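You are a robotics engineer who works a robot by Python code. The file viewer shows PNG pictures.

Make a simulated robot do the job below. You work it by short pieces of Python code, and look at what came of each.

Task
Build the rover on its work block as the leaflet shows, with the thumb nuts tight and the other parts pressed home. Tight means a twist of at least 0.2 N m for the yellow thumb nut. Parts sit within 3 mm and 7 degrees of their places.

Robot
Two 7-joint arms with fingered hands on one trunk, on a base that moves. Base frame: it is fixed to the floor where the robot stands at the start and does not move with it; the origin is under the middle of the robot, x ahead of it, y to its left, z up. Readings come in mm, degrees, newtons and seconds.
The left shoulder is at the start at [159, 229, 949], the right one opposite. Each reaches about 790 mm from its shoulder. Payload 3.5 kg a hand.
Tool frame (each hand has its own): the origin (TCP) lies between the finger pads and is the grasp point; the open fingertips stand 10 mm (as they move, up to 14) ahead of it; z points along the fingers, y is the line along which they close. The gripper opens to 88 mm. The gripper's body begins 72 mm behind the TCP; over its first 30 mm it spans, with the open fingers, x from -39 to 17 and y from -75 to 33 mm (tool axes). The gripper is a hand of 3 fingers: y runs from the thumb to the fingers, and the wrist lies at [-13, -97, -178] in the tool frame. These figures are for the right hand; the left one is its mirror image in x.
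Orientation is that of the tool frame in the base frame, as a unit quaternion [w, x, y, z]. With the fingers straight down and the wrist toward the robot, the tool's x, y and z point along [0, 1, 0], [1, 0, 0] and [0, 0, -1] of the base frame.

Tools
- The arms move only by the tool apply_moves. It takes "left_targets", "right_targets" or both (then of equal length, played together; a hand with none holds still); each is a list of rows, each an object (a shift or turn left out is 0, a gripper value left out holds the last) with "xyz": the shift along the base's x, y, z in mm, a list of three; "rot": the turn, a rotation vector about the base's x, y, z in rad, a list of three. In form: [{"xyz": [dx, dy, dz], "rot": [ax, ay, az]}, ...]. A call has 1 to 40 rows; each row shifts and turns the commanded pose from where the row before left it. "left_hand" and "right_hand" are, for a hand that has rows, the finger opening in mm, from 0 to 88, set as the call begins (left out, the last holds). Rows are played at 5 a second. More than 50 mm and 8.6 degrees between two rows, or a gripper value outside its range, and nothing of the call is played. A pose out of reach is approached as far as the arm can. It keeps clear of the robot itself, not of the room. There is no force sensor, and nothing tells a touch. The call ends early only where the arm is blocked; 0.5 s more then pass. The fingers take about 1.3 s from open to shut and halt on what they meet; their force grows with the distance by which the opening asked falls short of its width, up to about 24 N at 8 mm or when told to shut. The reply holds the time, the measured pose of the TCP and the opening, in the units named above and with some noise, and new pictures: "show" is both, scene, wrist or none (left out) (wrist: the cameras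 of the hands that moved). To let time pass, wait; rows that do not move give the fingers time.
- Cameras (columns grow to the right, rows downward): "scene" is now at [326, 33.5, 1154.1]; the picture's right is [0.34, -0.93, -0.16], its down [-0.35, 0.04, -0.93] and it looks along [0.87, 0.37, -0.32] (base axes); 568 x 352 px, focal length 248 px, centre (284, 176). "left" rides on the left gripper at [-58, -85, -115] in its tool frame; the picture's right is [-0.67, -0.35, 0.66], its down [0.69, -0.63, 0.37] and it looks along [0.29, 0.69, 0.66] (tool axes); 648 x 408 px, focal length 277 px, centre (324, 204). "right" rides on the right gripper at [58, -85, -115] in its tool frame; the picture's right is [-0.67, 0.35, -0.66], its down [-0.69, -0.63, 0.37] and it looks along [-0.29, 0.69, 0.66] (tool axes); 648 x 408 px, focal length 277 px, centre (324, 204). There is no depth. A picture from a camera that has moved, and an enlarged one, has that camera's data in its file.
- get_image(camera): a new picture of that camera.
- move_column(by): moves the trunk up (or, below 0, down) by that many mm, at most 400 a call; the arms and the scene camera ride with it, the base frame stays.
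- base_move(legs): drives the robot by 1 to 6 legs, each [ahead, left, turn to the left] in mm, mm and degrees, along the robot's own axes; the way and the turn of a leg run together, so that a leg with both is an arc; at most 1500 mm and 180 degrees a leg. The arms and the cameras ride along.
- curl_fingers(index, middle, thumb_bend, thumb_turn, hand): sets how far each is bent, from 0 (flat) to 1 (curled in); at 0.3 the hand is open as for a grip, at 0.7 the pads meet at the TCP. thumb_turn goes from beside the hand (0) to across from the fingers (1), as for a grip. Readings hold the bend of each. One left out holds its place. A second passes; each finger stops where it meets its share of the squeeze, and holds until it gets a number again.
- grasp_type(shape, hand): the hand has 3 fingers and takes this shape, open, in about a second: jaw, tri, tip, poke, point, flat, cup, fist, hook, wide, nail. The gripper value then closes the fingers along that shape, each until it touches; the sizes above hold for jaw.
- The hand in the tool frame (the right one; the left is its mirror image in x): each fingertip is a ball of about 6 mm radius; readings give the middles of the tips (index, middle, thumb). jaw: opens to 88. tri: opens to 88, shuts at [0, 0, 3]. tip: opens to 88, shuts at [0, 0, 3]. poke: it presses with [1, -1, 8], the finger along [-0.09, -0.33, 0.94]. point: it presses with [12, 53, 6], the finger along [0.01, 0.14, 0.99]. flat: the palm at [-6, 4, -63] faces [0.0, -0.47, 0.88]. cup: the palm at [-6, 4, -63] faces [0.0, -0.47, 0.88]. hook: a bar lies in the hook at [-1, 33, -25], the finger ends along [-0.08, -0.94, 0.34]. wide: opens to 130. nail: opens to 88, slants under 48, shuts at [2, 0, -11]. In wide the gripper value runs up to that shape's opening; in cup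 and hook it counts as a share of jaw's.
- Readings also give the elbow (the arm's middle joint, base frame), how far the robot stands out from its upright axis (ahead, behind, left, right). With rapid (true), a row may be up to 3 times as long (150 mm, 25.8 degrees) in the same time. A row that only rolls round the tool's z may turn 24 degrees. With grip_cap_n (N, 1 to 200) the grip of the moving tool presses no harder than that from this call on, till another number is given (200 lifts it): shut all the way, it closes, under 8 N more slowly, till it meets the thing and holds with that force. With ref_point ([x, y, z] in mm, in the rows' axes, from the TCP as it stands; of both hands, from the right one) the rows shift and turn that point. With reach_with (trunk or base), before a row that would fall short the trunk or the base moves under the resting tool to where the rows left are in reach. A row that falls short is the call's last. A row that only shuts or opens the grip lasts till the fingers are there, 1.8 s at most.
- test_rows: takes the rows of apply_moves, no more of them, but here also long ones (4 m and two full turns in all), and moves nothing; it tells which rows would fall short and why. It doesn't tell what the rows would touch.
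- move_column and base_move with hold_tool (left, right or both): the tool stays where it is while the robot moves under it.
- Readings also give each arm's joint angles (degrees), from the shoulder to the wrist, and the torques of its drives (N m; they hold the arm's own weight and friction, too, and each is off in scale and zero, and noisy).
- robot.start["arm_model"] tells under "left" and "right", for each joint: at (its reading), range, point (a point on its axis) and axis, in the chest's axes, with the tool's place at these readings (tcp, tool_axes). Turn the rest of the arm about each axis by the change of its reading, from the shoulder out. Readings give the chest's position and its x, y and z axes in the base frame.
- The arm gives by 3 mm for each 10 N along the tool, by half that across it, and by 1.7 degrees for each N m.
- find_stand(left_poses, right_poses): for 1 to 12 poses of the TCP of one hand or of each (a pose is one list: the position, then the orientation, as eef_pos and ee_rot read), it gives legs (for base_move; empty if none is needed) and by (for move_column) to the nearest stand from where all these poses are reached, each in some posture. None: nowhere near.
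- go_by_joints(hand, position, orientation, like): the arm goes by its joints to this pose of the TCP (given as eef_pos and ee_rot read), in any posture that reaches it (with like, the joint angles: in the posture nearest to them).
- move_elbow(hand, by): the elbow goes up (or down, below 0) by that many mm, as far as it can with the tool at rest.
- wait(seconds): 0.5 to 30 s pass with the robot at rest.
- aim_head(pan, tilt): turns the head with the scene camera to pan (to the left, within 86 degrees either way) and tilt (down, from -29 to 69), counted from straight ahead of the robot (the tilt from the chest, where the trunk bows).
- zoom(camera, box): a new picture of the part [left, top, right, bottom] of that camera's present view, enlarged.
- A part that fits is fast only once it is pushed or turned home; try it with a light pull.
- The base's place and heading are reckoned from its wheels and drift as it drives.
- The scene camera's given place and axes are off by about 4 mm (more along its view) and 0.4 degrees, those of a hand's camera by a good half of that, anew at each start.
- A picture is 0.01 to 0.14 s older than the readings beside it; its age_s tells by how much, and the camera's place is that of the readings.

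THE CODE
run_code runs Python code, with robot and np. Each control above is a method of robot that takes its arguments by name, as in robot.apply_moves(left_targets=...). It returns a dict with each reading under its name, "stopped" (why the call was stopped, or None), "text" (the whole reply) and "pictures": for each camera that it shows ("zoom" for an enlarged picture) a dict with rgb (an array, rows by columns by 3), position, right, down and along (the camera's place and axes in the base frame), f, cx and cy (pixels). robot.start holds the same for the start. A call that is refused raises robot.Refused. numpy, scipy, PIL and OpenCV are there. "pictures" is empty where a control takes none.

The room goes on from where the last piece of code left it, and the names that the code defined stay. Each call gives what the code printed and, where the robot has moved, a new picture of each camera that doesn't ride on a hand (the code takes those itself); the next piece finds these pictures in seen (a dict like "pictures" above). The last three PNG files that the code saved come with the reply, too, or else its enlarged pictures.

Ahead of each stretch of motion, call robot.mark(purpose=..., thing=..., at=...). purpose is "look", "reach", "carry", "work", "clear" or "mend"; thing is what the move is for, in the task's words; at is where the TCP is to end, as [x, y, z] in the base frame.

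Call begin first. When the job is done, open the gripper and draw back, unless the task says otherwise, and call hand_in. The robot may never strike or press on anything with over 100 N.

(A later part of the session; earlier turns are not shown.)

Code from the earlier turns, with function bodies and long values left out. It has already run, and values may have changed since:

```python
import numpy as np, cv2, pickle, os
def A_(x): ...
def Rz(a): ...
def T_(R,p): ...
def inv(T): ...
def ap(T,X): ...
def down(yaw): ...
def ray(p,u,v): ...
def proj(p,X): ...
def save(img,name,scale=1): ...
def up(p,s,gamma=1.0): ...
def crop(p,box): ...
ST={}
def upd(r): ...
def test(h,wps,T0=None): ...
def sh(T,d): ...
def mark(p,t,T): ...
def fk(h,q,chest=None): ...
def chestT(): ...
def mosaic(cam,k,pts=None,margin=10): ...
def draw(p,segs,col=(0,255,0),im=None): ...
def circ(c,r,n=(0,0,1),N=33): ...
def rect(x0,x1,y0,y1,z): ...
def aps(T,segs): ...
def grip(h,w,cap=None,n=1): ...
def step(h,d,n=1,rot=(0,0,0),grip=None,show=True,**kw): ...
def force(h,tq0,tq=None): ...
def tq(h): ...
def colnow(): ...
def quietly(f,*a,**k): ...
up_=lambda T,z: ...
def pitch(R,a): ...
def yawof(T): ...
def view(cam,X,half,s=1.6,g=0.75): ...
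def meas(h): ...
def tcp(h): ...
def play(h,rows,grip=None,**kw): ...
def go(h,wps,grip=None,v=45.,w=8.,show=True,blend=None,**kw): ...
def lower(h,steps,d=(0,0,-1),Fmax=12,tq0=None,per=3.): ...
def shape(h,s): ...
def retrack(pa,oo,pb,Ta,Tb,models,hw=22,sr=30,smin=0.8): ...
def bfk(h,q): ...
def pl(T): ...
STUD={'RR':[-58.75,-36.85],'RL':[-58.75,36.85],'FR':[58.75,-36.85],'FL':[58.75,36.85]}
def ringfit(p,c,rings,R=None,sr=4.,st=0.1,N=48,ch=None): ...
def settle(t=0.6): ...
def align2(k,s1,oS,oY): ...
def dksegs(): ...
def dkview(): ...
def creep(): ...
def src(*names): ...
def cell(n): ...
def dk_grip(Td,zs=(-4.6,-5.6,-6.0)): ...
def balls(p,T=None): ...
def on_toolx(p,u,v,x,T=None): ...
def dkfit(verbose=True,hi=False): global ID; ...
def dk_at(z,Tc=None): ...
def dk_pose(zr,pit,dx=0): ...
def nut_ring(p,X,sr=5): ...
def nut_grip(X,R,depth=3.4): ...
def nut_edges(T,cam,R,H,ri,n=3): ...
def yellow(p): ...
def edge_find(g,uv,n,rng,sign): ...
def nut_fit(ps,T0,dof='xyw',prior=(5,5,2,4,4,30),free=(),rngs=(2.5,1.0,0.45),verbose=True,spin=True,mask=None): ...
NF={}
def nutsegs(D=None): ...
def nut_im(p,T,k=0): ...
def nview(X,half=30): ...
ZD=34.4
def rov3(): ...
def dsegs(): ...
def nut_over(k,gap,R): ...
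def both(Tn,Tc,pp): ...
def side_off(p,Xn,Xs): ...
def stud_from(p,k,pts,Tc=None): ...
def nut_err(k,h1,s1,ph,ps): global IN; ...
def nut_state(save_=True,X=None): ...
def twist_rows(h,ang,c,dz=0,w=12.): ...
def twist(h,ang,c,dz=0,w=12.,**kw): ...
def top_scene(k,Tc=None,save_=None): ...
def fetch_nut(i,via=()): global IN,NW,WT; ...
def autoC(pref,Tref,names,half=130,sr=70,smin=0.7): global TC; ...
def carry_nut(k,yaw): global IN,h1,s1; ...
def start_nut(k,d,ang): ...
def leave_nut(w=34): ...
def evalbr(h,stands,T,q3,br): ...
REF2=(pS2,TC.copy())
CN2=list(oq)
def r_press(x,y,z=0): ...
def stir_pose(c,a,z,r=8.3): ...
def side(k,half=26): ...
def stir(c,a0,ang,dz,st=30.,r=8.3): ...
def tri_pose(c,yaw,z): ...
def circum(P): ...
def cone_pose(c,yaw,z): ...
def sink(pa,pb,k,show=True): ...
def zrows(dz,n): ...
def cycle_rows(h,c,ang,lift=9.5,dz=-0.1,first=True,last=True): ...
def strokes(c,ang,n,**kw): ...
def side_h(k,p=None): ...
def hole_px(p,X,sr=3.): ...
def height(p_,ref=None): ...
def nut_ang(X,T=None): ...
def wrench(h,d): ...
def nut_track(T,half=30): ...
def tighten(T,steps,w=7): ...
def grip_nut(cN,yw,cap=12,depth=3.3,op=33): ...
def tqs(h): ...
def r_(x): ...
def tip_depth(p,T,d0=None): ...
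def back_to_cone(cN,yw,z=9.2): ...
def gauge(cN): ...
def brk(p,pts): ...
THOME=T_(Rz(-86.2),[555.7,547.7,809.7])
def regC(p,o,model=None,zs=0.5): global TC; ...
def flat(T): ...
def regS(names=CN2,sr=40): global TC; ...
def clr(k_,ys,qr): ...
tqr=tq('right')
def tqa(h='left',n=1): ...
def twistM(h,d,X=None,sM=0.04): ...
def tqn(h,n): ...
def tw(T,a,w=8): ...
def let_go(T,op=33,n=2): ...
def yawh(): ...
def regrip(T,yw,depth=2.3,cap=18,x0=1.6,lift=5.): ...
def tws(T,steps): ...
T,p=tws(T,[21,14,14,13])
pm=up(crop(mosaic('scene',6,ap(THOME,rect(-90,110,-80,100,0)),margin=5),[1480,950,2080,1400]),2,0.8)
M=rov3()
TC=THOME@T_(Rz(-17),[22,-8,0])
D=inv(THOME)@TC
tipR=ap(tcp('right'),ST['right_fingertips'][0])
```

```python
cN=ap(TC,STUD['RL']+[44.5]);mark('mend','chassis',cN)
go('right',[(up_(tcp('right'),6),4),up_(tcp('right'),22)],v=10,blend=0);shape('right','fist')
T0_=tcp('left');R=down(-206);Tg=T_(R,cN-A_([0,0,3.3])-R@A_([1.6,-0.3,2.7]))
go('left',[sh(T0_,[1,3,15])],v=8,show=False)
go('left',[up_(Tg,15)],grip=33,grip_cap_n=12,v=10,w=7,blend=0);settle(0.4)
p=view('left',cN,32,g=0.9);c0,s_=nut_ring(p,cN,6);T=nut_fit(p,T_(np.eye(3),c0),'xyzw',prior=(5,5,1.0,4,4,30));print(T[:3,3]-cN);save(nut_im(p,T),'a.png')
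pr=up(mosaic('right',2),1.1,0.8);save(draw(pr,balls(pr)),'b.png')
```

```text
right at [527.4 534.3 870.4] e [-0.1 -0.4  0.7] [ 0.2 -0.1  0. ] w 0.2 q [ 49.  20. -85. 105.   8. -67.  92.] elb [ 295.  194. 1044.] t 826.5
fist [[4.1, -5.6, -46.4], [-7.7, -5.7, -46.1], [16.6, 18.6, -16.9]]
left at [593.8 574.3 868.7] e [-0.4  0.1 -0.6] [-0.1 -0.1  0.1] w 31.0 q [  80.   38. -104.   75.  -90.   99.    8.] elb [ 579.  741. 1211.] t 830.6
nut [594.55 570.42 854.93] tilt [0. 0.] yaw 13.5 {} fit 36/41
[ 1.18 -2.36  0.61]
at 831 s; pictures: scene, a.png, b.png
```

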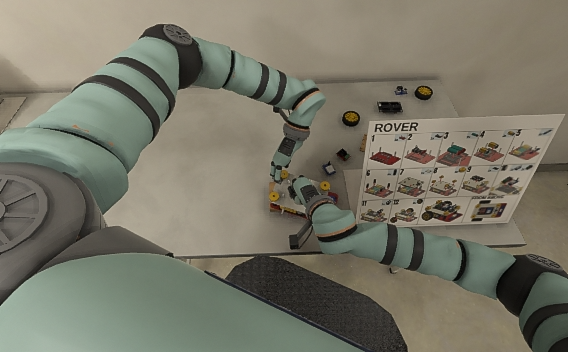

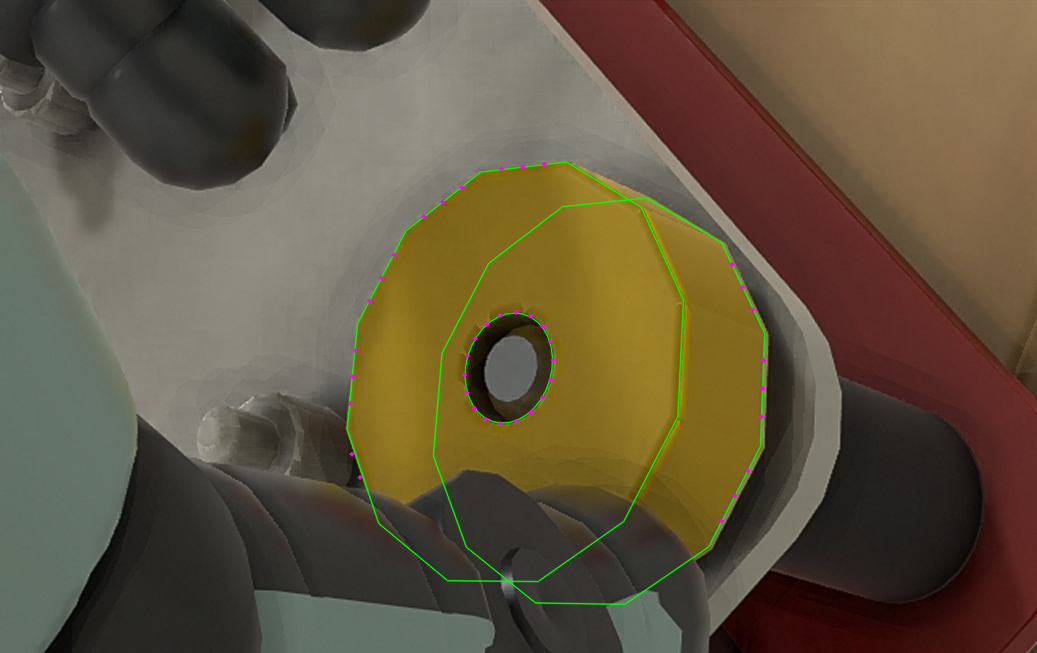

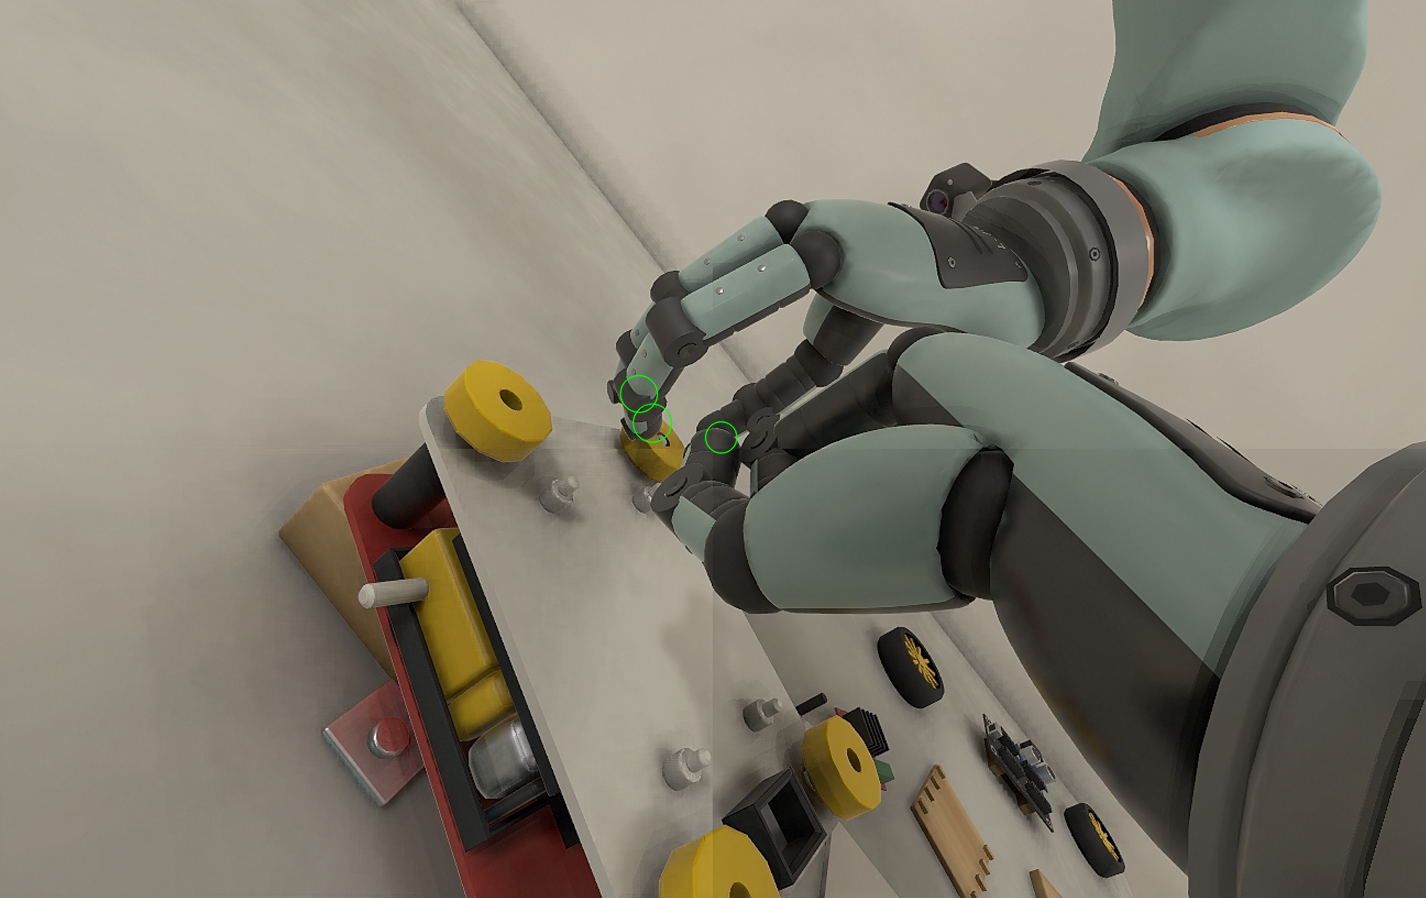

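```python
T=nut_fit(p,T_(np.eye(3),[T[0,3],T[1,3],854.6]),'xyw')
R=tcp('left')[:3,:3];Tg=T_(R,T[:3,3]-A_([0,0,3.3])-R@A_([1.6,-0.3,2.7]))
go('left',[(up_(Tg,9),5),(Tg,4)],show=False);settle(0.3)
T,p=nut_track(T);print(ap(inv(tcp('left')),T[:3,3]))
grip('left',15,9,n=4);T,p=nut_track(T);print(ap(inv(tcp('left')),T[:3,3]),yawof(T)%30)
def regS(names=CN2,sr=40,guess=None):
    global TC
    pref,Tref=REF2;p=view('scene',ap(Tref,[15,0,25]),135);M=rov3();o={n:proj(pref,ap(Tref,M[n])) for n in names};G=flat(TC if guess is None else guess)
    oo=retrack(pref,{'C':o},p,{'C':Tref},{'C':G},{'C':M},hw=16,sr=sr,smin=0.8)['C']
    if len(oo)<4: raise RuntimeError('chassis not found')
    TC=G.copy();quietly(regC,p,oo,M);D=inv(THOME)@TC;print(len(oo),'pts; chassis vs home',D[:2,3].round(2),round(yawof(D),2));return p
try: ps=regS()
except Exception as e: print(e)
D=THOME@inv(flat(TC));Te=D@tcp('left');print(Te[:3,3],yawof(Te)-90)
go('left',[Te],v=5,w=2.6,blend=0);settle();ps=regS(guess=THOME);save(draw(ps,aps(THOME,dsegs())),'a.png')
save(up(mosaic('left',2),1.1,0.8),'b.png')
```

```text
nut [594.29 570.38 854.6 ] tilt [0. 0.] yaw 13.6 {} fit 35/41
[-0.15  0.87 -0.6 ]
width 17.8 tips [[-4.6, 14.0, 2.9], [8.5, 13.8, 3.0], [-1.0, -14.1, 1.7]] pos [593.6, 571.3, 854.3] None
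[-0.27  1.46 -0.6 ] 13.900772173058982
chassis not found
[590.15 608.5  854.  ] -184.87187470584058
left at [590.2 608.5 854. ] e [-0.5  0.1  0. ] [-0.  -0.1  0. ] w 12.9 q [ 73.  47. -99.  80. -85.  90.  23.] elb [ 573.  801. 1194.] t 836.1
Traceback (most recent call last):
  File "code346", line 15, in <module>
    go('left',[Te],v=5,w=2.6,blend=0);settle();ps=regS(guess=THOME);save(draw(ps,aps(THOME,dsegs())),'a.png')
                                                  ~~~~^^^^^^^^^^^^^
  File "code346", line 10, in regS
    if len(oo)<4: raise RuntimeError('chassis not found')
                  ^^^^^^^^^^^^^^^^^^^^^^^^^^^^^^^^^^^^^^^
RuntimeError: chassis not found
at 836 s; pictures: scene, 2426_zoom.png, 2428_zoom.png, 2432_zoom.png
```

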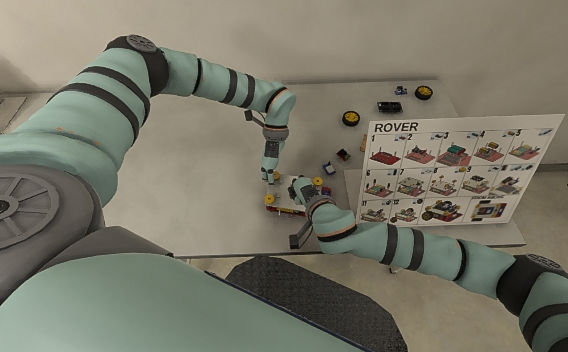

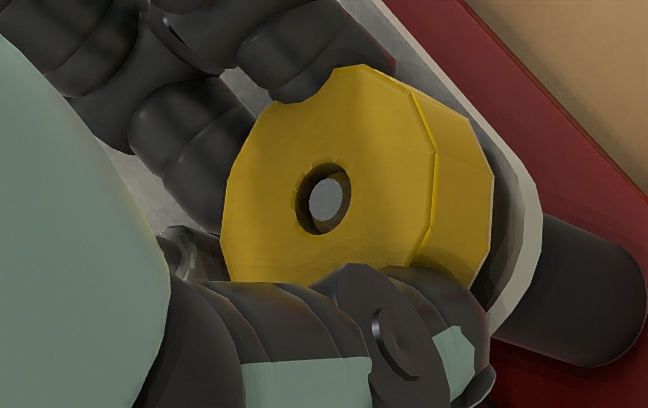

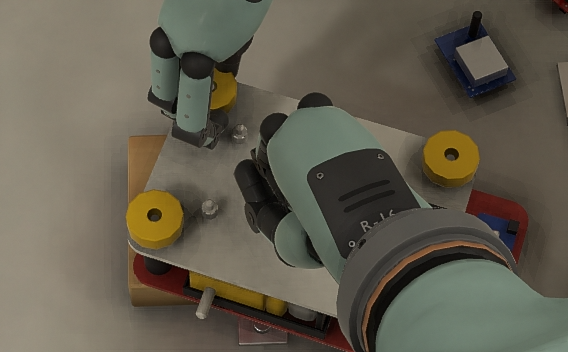

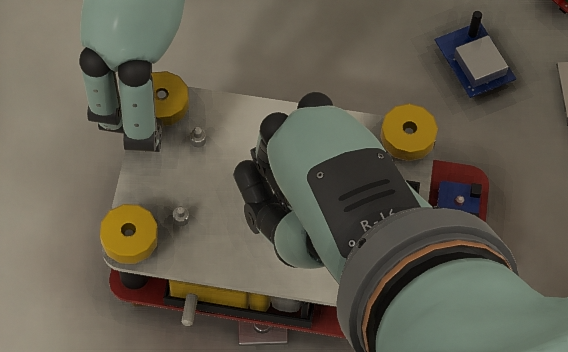

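```python
NUTZ={'RL':46.6,'RR':50.0,'FL':50.0,'FR':50.0}
def regN(guess=None,sr=8,show=False):
    """chassis pose from the nuts' holes and the deck's pins in the head camera"""
    global TC
    G=flat(TC if guess is None else guess);p=view('scene',ap(THOME,[5,0,25]),100,g=0.85);M=rov3();o={}
    for k_ in STUD:
        X=ap(G,STUD[k_]+[NUTZ[k_]]);M['n'+k_]=STUD[k_]+[NUTZ[k_]]
        c,s=ringfit(p,X,[(3.3,0,1)],sr=sr);ring=proj(p,c+A_(circ([0,0,0],6.5,N=24))).astype(int)
        if ring.min()<0 or (ring[:,0]>=p['rgb'].shape[1]).any() or (ring[:,1]>=p['rgb'].shape[0]).any(): continue
        col=p['rgb'][ring[:,1],ring[:,0]].astype(float);yel=((col[:,0]-col[:,2])>45).mean()
        if show: print(k_,round(s,1),yel,(c-X).round(1))
        if yel>0.8 and s>2.5: o['n'+k_]=tuple(proj(p,c))
    if len(o)<2: raise RuntimeError('nuts not found')
    TC=G.copy();quietly(regC,p,o,M);pref,Tref=REF2
    oo=retrack(pref,{'C':{n:proj(pref,ap(Tref,M[n])) for n in CN2}},p,{'C':Tref},{'C':flat(TC)},{'C':M},hw=16,sr=8,smin=0.8)['C'];o.update(oo)
    (regC if show else lambda *a:quietly(regC,*a))(p,o,M);D=inv(THOME)@TC;print(list(o),'chassis vs home',D[:2,3].round(2),round(yawof(D),2));return p
ps=regN(THOME@T_(Rz(-10),[7,-4,0]),show=True);save(draw(ps,aps(TC,dsegs())),'a.png')
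pl=up(mosaic('left',2),1.1,0.8);save(pl,'b.png');print(ST['left_fingertips'],ap(inv(tcp('left')),ap(TC,STUD['RL']+[44.6])))
```

```text
RR 6.4 1.0 [-7.6  3.7  0. ]
RL 4.4 0.625 [-7.8  1.2  0. ]
FR 1.4 0.20833333333333334 [-3.4  1.1  0. ]
FL 0.7 0.2916666666666667 [3.6 2.2 0. ]
Traceback (most recent call last):
  File "code347", line 17, in <module>
    ps=regN(THOME@T_(Rz(-10),[7,-4,0]),show=True);save(draw(ps,aps(TC,dsegs())),'a.png')
  File "code347", line 13, in regN
    if len(o)<2: raise RuntimeError('nuts not found')
                 ^^^^^^^^^^^^^^^^^^^^^^^^^^^^^^^^^^^^
RuntimeError: nuts not found
at 836 s; pictures: 2435_zoom.png
```

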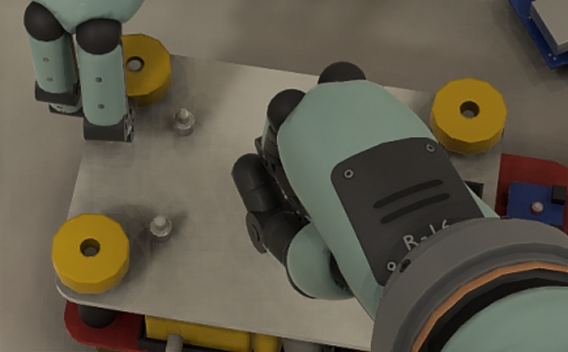

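```python
ps=regN(THOME@T_(Rz(-10.5),[4,-12,0]),show=True);save(draw(ps,aps(TC,dsegs())),'a.png')
pl=up(mosaic('left',2),1.1,0.8);save(pl,'b.png');print(ST['left_fingertips'],ap(inv(tcp('left')),ap(TC,STUD['RL']+[44.6])))
```

```text
RR 6.4 1.0 [0. 1. 0.]
RL 4.4 0.625 [-0.1 -0.9  0. ]
FR 2.2 0.20833333333333334 [-6.6 -3.1  0. ]
FL 6.1 1.0 [-2.9 -0.8  0. ]
C [542.6  543.14 809.67] [ -0.01  -0.02 -98.1 ] sd [0.69 0.79 0.48 0.1  0.1  0.2 ] 
 rms 0.56 [('s0.dkfL', 0.97), ('s0.pL', 0.51), ('s0.nFL', 0.23)] cam dev [0.02]
['nRR', 'nFL', 'pL', 'dkfL'] chassis vs home [  3.68 -13.37] -11.9
[[-5.2, 12.9, 4.8], [10.4, 13.9, 4.0], [0.0, -12.2, 1.8]] [12.55  1.72 -0.24]
at 836 s; pictures: a.png, b.png
```

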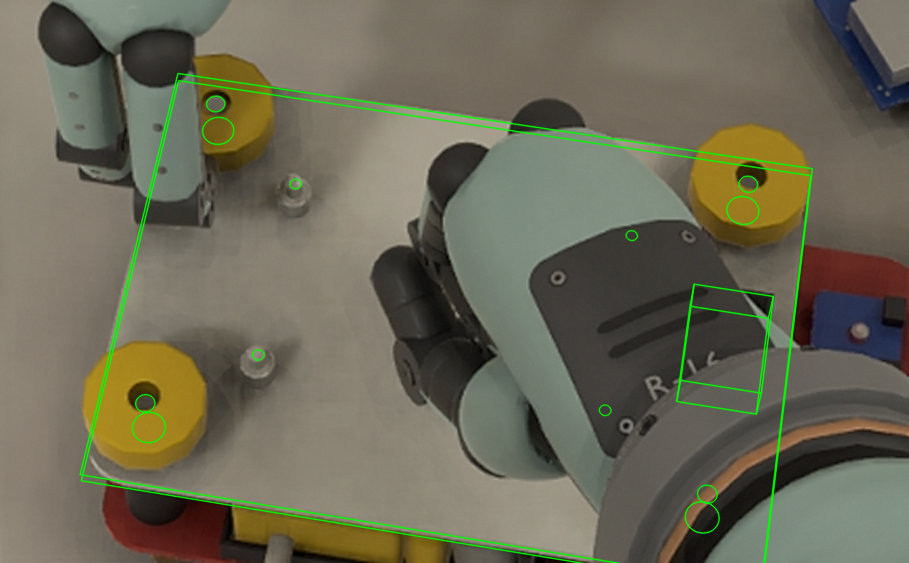

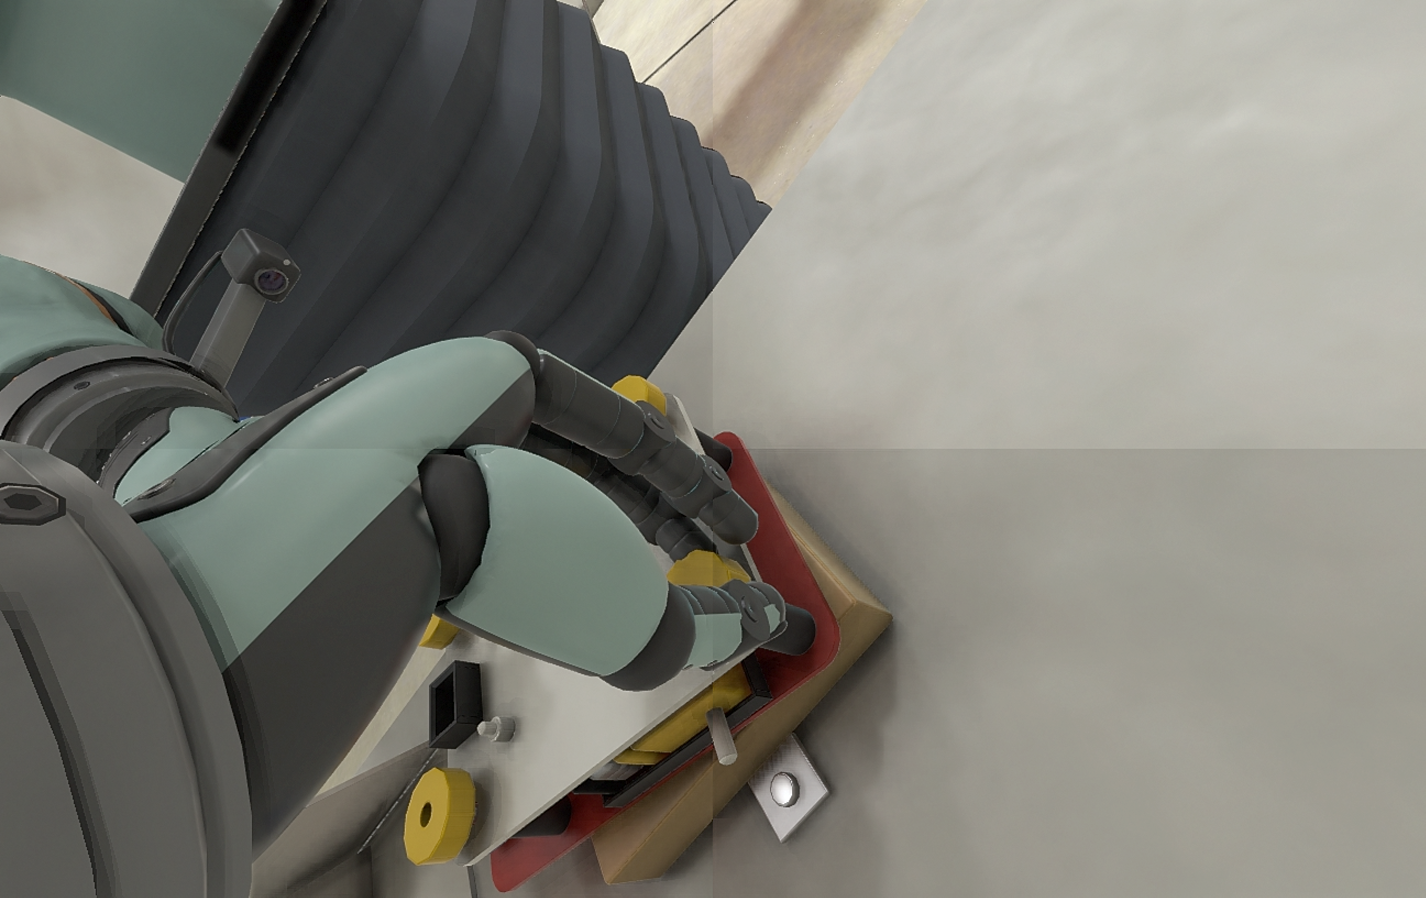

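```python
Tr=tcp('right');s1=view('scene',ap(Tr,[12,-8,-22]),45,g=0.7);s2=view('right',ap(Tr,[12,-8,-22]),45,g=0.7)
tipsR=ap(Tr,A_(ST['right_fingertips']))
def grid(p):
    segs=[ap(Tr,circ(t_,6,N=24)) for t_ in [A_(ST['right_fingertips'][2])]]
    return draw(p,segs)
save(grid(s1),'a.png');save(grid(s2),'b.png');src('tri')
```

```text
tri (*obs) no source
at 836 s; pictures: a.png, b.png
```

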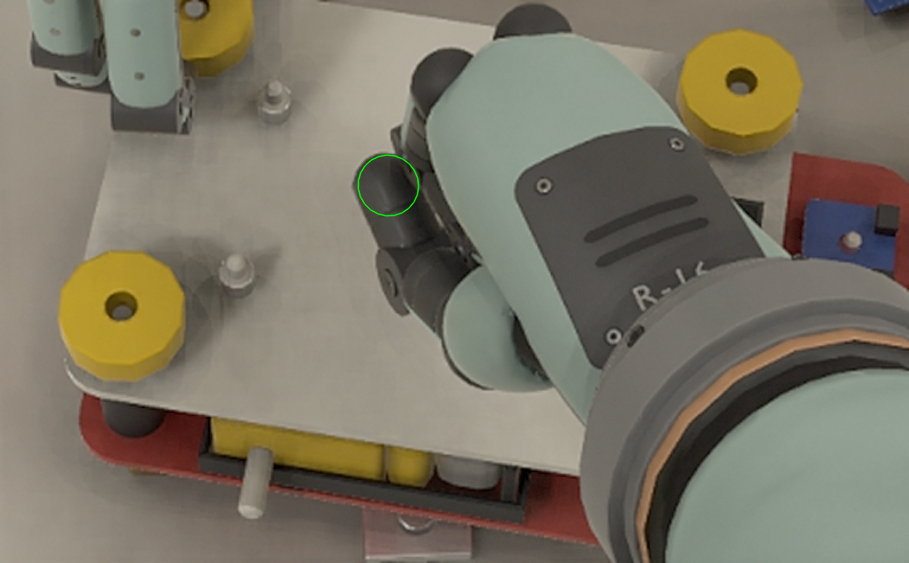

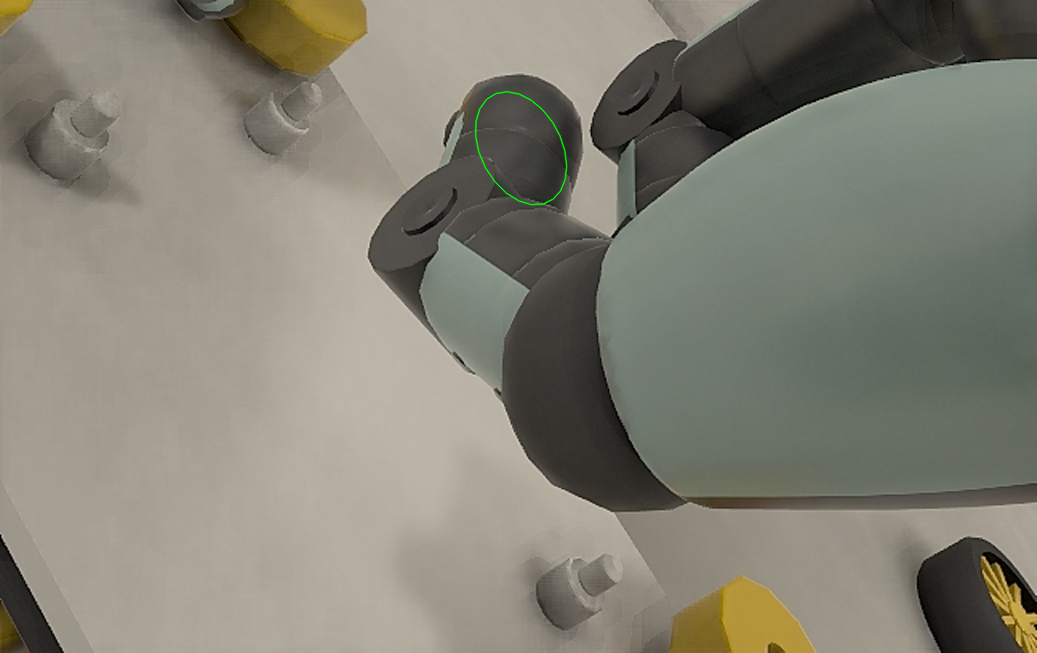

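```python
import subprocess;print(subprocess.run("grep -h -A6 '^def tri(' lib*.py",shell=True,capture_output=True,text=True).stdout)
def tri2(a,b):
    o1,d1=ray(*a);o2,d2=ray(*b);w=np.linalg.lstsq(np.c_[d1,-d2],o2-o1,rcond=None)[0];return (o1+d1*w[0]+o2+d2*w[1])/2,np.linalg.norm(o1+d1*w[0]-o2-d2*w[1]),w
for nm,a,b in (('IP cap',(389,281),(431,211)),('MCP',(490,345),(640,372)),('tip',(384,183),(521,135)),('PIP cap',(396,140),(638,92))):
    X,e,w=tri2((s1,*a),(s2,*b));print(nm,'tool',ap(inv(Tr),X).round(1),'chassis',ap(inv(TC),X).round(1),round(e,1),'px/mm',s2['f']/w[1])
```

```text
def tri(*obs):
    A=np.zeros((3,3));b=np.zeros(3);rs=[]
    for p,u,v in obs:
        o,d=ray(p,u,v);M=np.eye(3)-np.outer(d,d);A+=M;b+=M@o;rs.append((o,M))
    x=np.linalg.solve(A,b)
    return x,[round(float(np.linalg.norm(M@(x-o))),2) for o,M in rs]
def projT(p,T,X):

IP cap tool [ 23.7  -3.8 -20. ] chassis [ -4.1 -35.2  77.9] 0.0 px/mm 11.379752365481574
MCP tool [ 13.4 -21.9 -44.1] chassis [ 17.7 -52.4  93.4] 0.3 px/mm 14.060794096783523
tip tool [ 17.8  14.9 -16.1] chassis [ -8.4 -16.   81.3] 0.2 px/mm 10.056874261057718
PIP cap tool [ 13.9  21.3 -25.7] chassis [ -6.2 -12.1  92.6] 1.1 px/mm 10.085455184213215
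at 836 s; pictures: none, as the robot has not moved
```

```python
IPC=A_([16.7,-3.8,-20.5])
def f_press(x,y,z=0,yaw=22,pt=-20):
    R=pitch(down(yaw),pt);c=ap(TC,[x,y,ZD+7+z]);return T_(R,c-R@IPC)
grip('left',33,12)
Tr=f_press(-4,-20,yaw=16);mark('work','deck',Tr);test('right',[up_(Tr,10),up_(Tr,-10)])
go('right',[(up_(Tr,14),10),(up_(Tr,4),5)],blend=0);tqr=tq('right')
lower('right',[4,3,3,3,2,2,2],Fmax=20,tq0=tqr,per=2);settle();print(ST['right_fingertips'])
ps=regN();save(draw(ps,aps(TC,dsegs())),'a.png');save(view('right',ap(tcp('right'),[5,-8,-22]),55,g=0.7)['rgb'],'b.png')
```

```text
width 33.4 tips [[-4.9, 22.9, 4.1], [8.8, 24.1, 2.6], [-0.2, -23.2, 2.1]] pos [589.8, 608.9, 854.1] None
every row is in reach
right fingertips at the last pose, as now bent (base frame): [[517.0, 536.0, 868.0], [519.0, 523.0, 866.0], [541.0, 555.0, 843.0]]
right at [538.2 536.8 837.1] e [-0.5  0.3  0.6] [0.3 0.  0.2] w 0.1 q [ 46.  15. -85.  97.   6. -68.  96.] elb [ 292.  221. 1028.] t 838.9
 cmd 4.0 lag 1.2 F [ 0.1  0.  -3.4] w 80.5
 cmd 7.0 lag 3.2 F [ 2.1  0.3 -7.8] w 80.5
 cmd 10.0 lag 4.6 F [  3.1  -1.  -12.2] w 80.5
 cmd 13.0 lag 8.1 F [  3.7  -0.6 -16.5] w 0.0
 cmd 15.0 lag 10.2 F [  3.1   0.1 -20.6] w 80.7
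[[4.7, -3.8, -49.1], [-8.1, -5.9, -48.4], [15.8, 17.3, -18.6]]
['nRR', 'nFL', 'dkrL', 'dkfL'] chassis vs home [  3.55 -12.98] -11.65
camera off its commanded pose [-2.2  0.9 10.7] [0.6 0.  0.1]
camera off its commanded pose [-2.2  0.9 10.7] [0.6 0.  0.1]
at 843 s; pictures: scene, a.png, b.png
```

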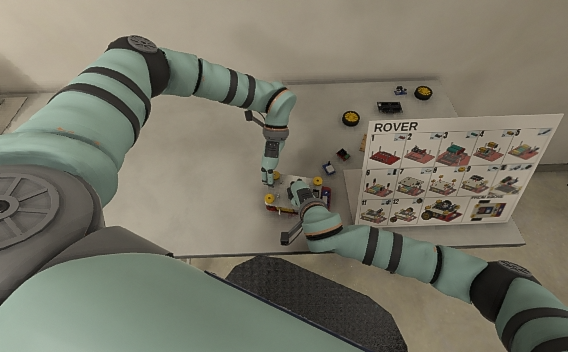

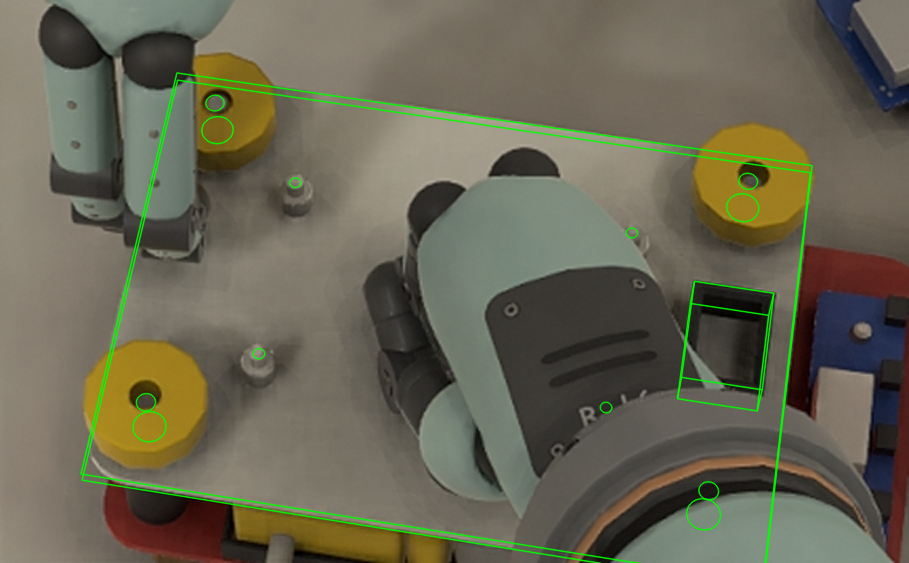

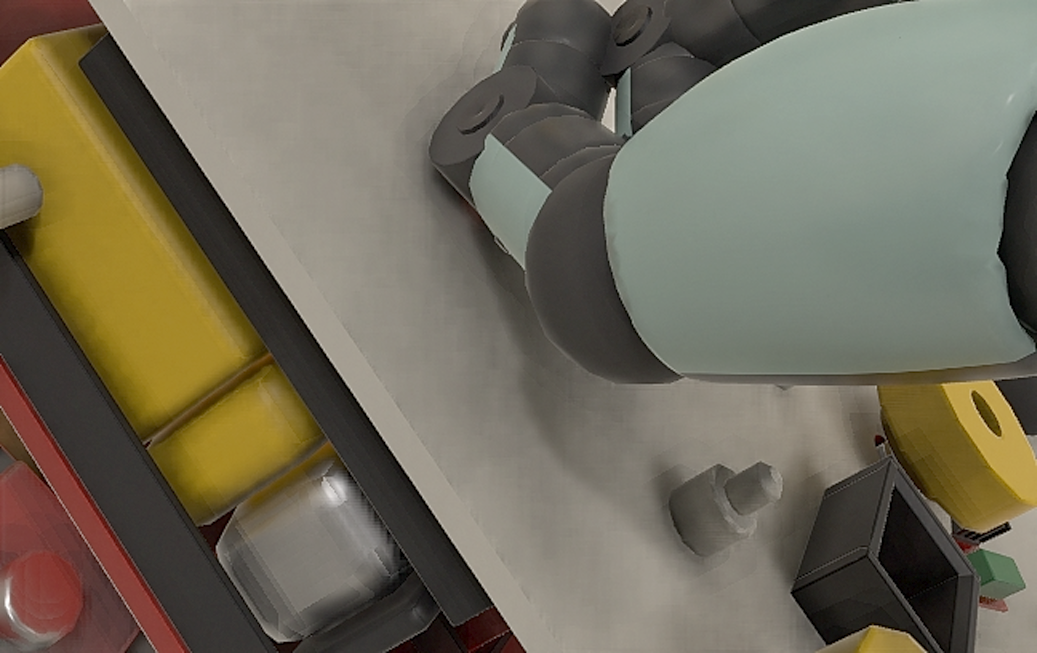

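```python
def mz(X=None,h='left'):
    """clockwise twist about the vertical through X, from the wrist drives (plus a constant of gravity)"""
    q=A_(ST[h+'_joint angles']);F,P=fk(h,q);R,t,Pp,Ax=bfk(h,q[None]);C=chestT();Ax=Ax[0]@C[:3,:3].T;X=ap(F,[0.5,0,2.7]) if X is None else X
    J=np.c_[np.cross(Ax,(X-P)/1000),Ax];s=A_([3,3,2,2,.05,.05,.05]);A=np.r_[J/s[:,None],np.eye(6)[3:5]/1e-3];b=np.r_[tq(h)*A_([0,0,0,0,1,1,1.])/s,0,0]
    return -np.linalg.lstsq(A,b,rcond=None)[0][5]
def tw(T,a,w=8):
    y0=yawof(T);twist('left',-a,T[:3,3],w=w);settle(0.3);Tn,p=nut_track(T);dy=(y0-yawof(Tn)+5)%30-5
    print('hand %.0f nut step %.1f fit %d'%(yawh(),dy,NF['score']),'in tool',ap(inv(tcp('left')),Tn[:3,3])[:2].round(1),'tips',A_(ST['left_fingertips'])[:,:2].tolist(),'m %.3f'%(mz()-NF['m0']));NF['dy']=dy;NF['m']=mz()-NF['m0'];return Tn,p
def regrip(T,yw,depth=3.3,cap=15,x0=0.3,lift=5.,w=11):
    T0_=tcp('left');a=yw-yawh();R=down(yw);Tg=T_(R,T[:3,3]-A_([0,0,depth])-R@A_([x0,-0.4,2.7]))
    rows=twist_rows('left',a,T0_[:3,3],0,20) if abs(a)>20 else (twist_rows('left',a/2,T0_[:3,3],0,20)*2 if abs(a)>1 else [{'xyz':[0,0,0]}]*2);d=Tg[:3,3]-T0_[:3,3];d[2]=0;zt=max(T0_[2,3],Tg[2,3]+lift)
    rows=([{'xyz':[0,0,float(zt-T0_[2,3])]}] if zt-T0_[2,3]>0.5 else [])+[dict(r_,xyz=[float(x) for x in A_(r_['xyz'])+d/len(rows)]) for r_ in rows]
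    play('left',rows,grip=33);settle(0.3)
    p=view('left',T[:3,3],30,g=0.9);c0,s_=nut_ring(p,T[:3,3],5);T=nut_fit(p,T_(np.eye(3),c0),'xyw',verbose=False)
    if NF['score']<24: raise RuntimeError('nut not seen')
    Tg=T_(tcp('left')[:3,:3],T[:3,3]-A_([0,0,depth])-R@A_([x0,-0.3,2.7]));e=Tg[:3,3]-tcp('left')[:3,3];Tg=sh(Tg,-0.3*e*A_([1,1,0]));go('left',[(Tg,4)],show=False);settle(0.3)
    for it in range(2):
        T,p=nut_track(T);x=ap(inv(tcp('left')),T[:3,3]);print(' corr',e.round(1),'in tool',x.round(1),'yaw %.1f'%(yawof(T)%30),'depth',tip_depth(p,T)[:2],'m %.3f'%mz())
        if abs(x[0]-x0)<1.1 and abs(x[1]+0.3)<1.6: break
        if it: raise RuntimeError('off centre')
        e=R@A_([x[0]-x0,x[1]+0.3,0]);step('left',e*0.8,1,show=False);settle(0.3)
    NF['m0']=mz();quietly(grip,'left',w,cap,n=5);T,p=nut_track(T);print(' tips',ST['left_fingertips'],'yaw %.1f'%(yawof(T)%30),'in tool',ap(inv(tcp('left')),T[:3,3]).round(1),'m %.3f'%(mz()-NF['m0']));return T,p
def tws(T,steps,mmax=9):
    for a in steps:
        T,p=tw(T,a);x=ap(inv(tcp('left')),T[:3,3])
        if NF['score']<18 or abs(x[0]-0.5)>2.8 or ST['left_fingertips'][2][0]<-6 or NF['m']>mmax: print('stop');break
    return T,p
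def let_go(T):
    m1=mz();L1=tq('left');y0=yawof(T);quietly(grip,'left',33,12);upd(robot.wait(seconds=0.5));w,_=twistM('left',L1-tq('left'));T,p=nut_track(T)
    print('twist %.3f / %.3f F'%(m1-mz(),-w[5]),w[:3].round(1),'free m %.3f'%(mz()-NF['m0']),'nut back %.1f'%((yawof(T)-y0+15)%30-15),'depth',tip_depth(p,T)[:2]);return T,p
mark('work','yellow thumb nut',ap(TC,STUD['RL']+[44]))
X=ap(TC,STUD['RL']+[44.9])+A_([0.8,-1.5,0]);X[2]=854.6
T,p=regrip(T_(np.eye(3),X),-193)
T,p=tws(T,[12,10,10]);save(nut_im(p,T),'a.png');ps=regN()
```

```text
Traceback (most recent call last):
  File "code352", line 33, in <module>
    T,p=regrip(T_(np.eye(3),X),-193)
        ~~~~~~^^^^^^^^^^^^^^^^^^^^^^
  File "code352", line 15, in regrip
    if NF['score']<24: raise RuntimeError('nut not seen')
                       ^^^^^^^^^^^^^^^^^^^^^^^^^^^^^^^^^^
RuntimeError: nut not seen
at 845 s; pictures: scene, 2468_zoom.png
```

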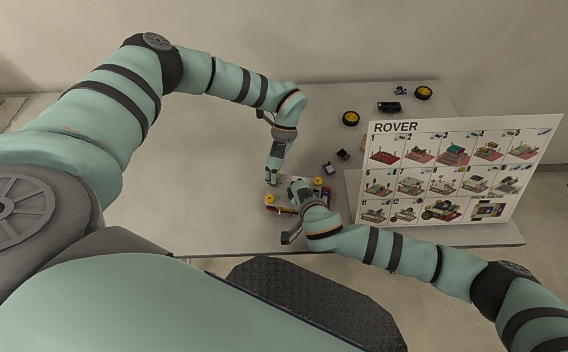

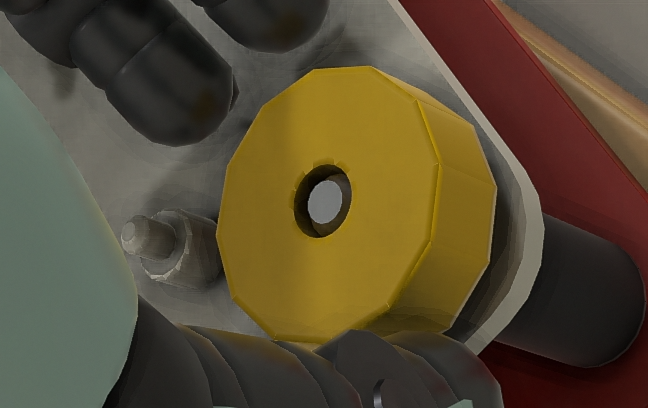

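```python
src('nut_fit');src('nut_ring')
p=view('left',X,30,g=0.9);c0,s_=nut_ring(p,X,5);print(c0-X,s_);T=nut_fit(p,T_(np.eye(3),c0),'xyw');T2=nut_fit(p,T,'xyzw',prior=(5,5,3,4,4,30));save(nut_im(p,T),'a.png');print(meas('left')[:3,3]-tcp('left')[:3,3],colnow())
```

```text
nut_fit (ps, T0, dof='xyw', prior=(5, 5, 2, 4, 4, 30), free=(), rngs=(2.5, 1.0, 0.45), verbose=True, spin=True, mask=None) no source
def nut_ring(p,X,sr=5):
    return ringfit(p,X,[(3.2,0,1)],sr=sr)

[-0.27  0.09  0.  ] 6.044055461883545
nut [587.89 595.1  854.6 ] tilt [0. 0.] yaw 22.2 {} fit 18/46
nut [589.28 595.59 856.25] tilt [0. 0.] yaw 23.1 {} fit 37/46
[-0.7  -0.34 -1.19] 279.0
at 845 s; pictures: a.png
```

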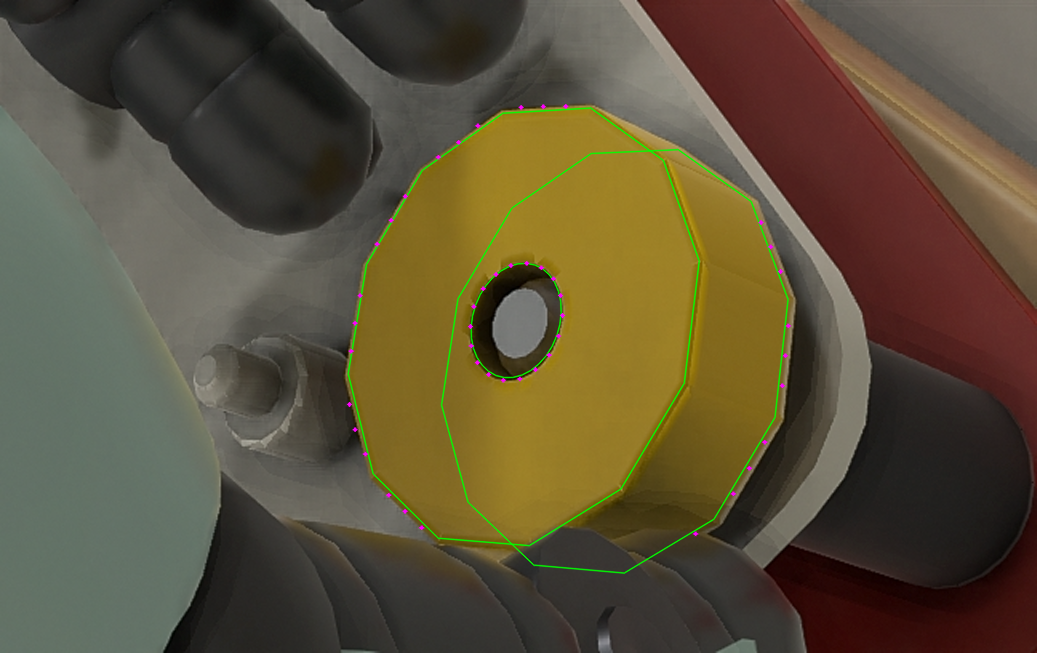

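```python
def nut_full(X,sr=5):
    p=view('left',X,30,g=0.9);c0,s_=nut_ring(p,X,sr);T=nut_fit(p,T_(np.eye(3),c0),'xyw',verbose=False);T=nut_fit(p,T,'xyzw',prior=(5,5,2.5,4,4,30),verbose=False)
    if NF['score']<24: raise RuntimeError('nut not seen')
    return T,p
def seat_grip(T,depth=3.3,cap=15,x0=0.3,w=11):
    T,p=nut_full(T[:3,3]);R=tcp('left')[:3,:3]
    Tg=T_(R,T[:3,3]-A_([0,0,depth])-R@A_([x0,-0.3,2.7]));e=Tg[:3,3]-tcp('left')[:3,3];Tg=sh(Tg,-0.15*e*A_([1,1,0]));go('left',[(Tg,4)],show=False);settle(0.3)
    for it in range(2):
        T,p=nut_full(T[:3,3],3);x=ap(inv(tcp('left')),T[:3,3]);print(' corr',e.round(1),'in tool',x.round(1),'yaw %.1f'%(yawof(T)%30),'depth',tip_depth(p,T)[:2],'m %.3f'%mz())
        if abs(x[0]-x0)<1.1 and abs(x[1]+0.3)<1.6 and abs(x[2]-2.7+depth)<0.9: break
        if it: raise RuntimeError('off centre')
        e=R@(x-A_([x0,-0.3,2.7-depth]));step('left',e*0.85,1,show=False);settle(0.3)
    NF['m0']=mz();quietly(grip,'left',w,cap,n=5);T,p=nut_track(T);print(' tips',ST['left_fingertips'],'yaw %.1f'%(yawof(T)%30),'in tool',ap(inv(tcp('left')),T[:3,3]).round(1),'m %.3f'%(mz()-NF['m0']));return T,p
def regrip(T,yw,depth=3.3,cap=15,x0=0.3,lift=5.,w=11):
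    T0_=tcp('left');a=yw-yawh();R=down(yw);Tg=T_(R,T[:3,3]-A_([0,0,depth])-R@A_([x0,-0.4,2.7]))
    rows=twist_rows('left',a,T0_[:3,3],0,20) if abs(a)>1 else [{'xyz':[0,0,0]}]*2;d=Tg[:3,3]-T0_[:3,3];d[2]=0;zt=max(T0_[2,3],Tg[2,3]+lift)
    rows=([{'xyz':[0,0,float(zt-T0_[2,3])]}] if zt-T0_[2,3]>0.5 else [])+[dict(r_,xyz=[float(x) for x in A_(r_['xyz'])+d/len(rows)]) for r_ in rows]
    play('left',rows,grip=33);settle(0.3);return seat_grip(T,depth,cap,x0,w)
T,p=seat_grip(T2)
T,p=tws(T,[12,10,10]);save(nut_im(p,T),'a.png');ps=regN()
```

```text
corr [ 1.1  0.6 -3.3] in tool [ 0.4 -0.4 -0.4] yaw 23.4 depth (np.float64(0.4), 83.1) m 0.061
 tips [[-5.2, 11.2, 3.9], [9.3, 11.0, 3.3], [0.2, -15.1, 3.4]] yaw 10.2 in tool [ 3.8  3.9 -0.4] m 0.049
hand -205 nut step -0.1 fit 4 in tool [5.4 3.2] tips [[-5.2, 11.2], [8.9, 9.5], [0.1, -11.2]] m 0.026
stop
Traceback (most recent call last):
  File "code354", line 20, in <module>
    T,p=tws(T,[12,10,10]);save(nut_im(p,T),'a.png');ps=regN()
                                                       ~~~~^^
  File "code347", line 13, in regN
    if len(o)<2: raise RuntimeError('nuts not found')
                 ^^^^^^^^^^^^^^^^^^^^^^^^^^^^^^^^^^^^
RuntimeError: nuts not found
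at 851 s; pictures: scene, a.png
```

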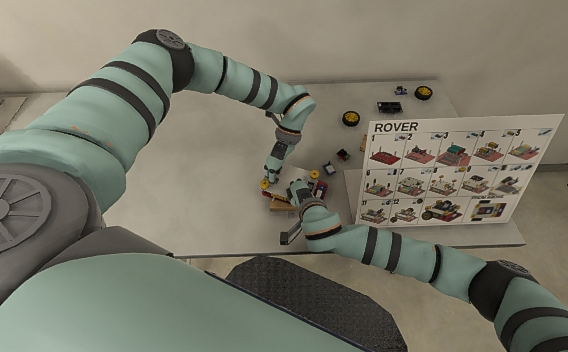

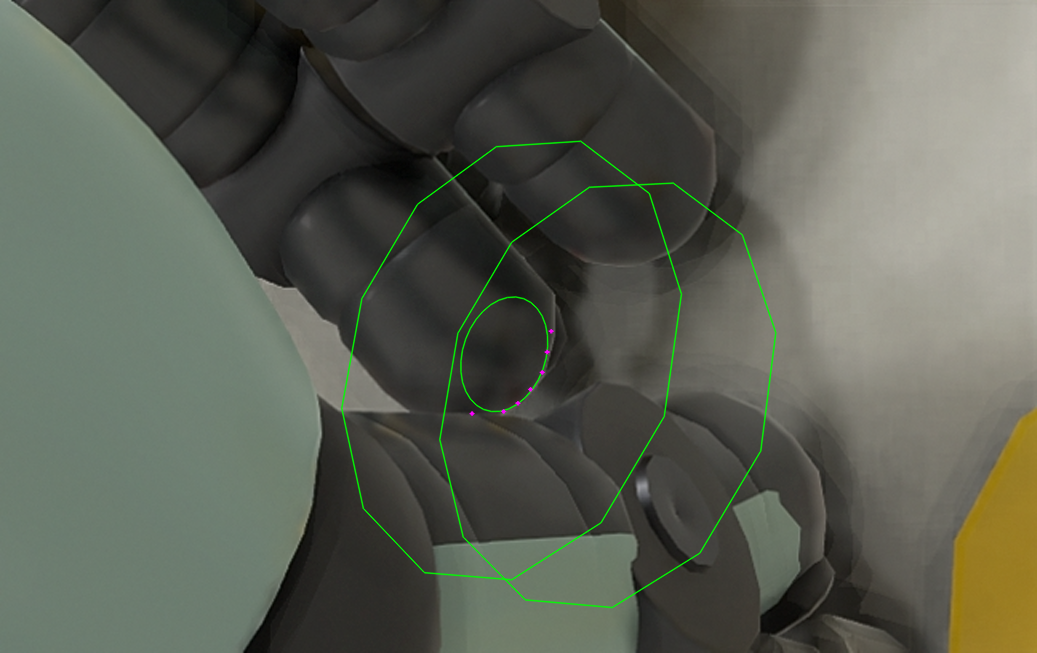

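```python
pm=up(crop(mosaic('scene',6,ap(THOME,rect(-90,110,-80,130,0)),margin=5),[1480,900,2080,1400]),2,0.8);save(draw(pm,aps(THOME,dsegs())),'a.png')
print(force('right',tqr),ST['right_fingertips'],meas('right')[:3,3]-tcp('right')[:3,3],ST['left_fingertips'],meas('left')[:3,3]-tcp('left')[:3,3])
save(up(mosaic('right',2),1.1,0.8),'b.png');save(up(mosaic('left',2),1.1,0.8),'c.png')
```

```text
[  3.5   -0.68 -17.25] [[3.6, -4.5, -49.4], [-7.8, -4.3, -48.4], [16.6, 16.7, -16.3]] [-0.6  -0.64 10.42] [[-5.2, 11.2, 3.9], [8.9, 9.5, 3.6], [0.1, -11.2, 2.3]] [-1.63 -1.78 -0.76]
camera off its commanded pose [-0.6 -1.4 11.2] [ 0.1 -0.  -0. ]
camera off its commanded pose [-0.6 -1.4 11.2] [ 0.1 -0.  -0. ]
camera off its commanded pose [-0.6 -1.4 11.2] [ 0.1 -0.  -0. ]
camera off its commanded pose [-0.6 -1.4 11.2] [ 0.1 -0.  -0. ]
camera off its commanded pose [-0.6 -1.4 11.2] [ 0.1 -0.  -0. ]
at 856 s; pictures: a.png, b.png, c.png
```

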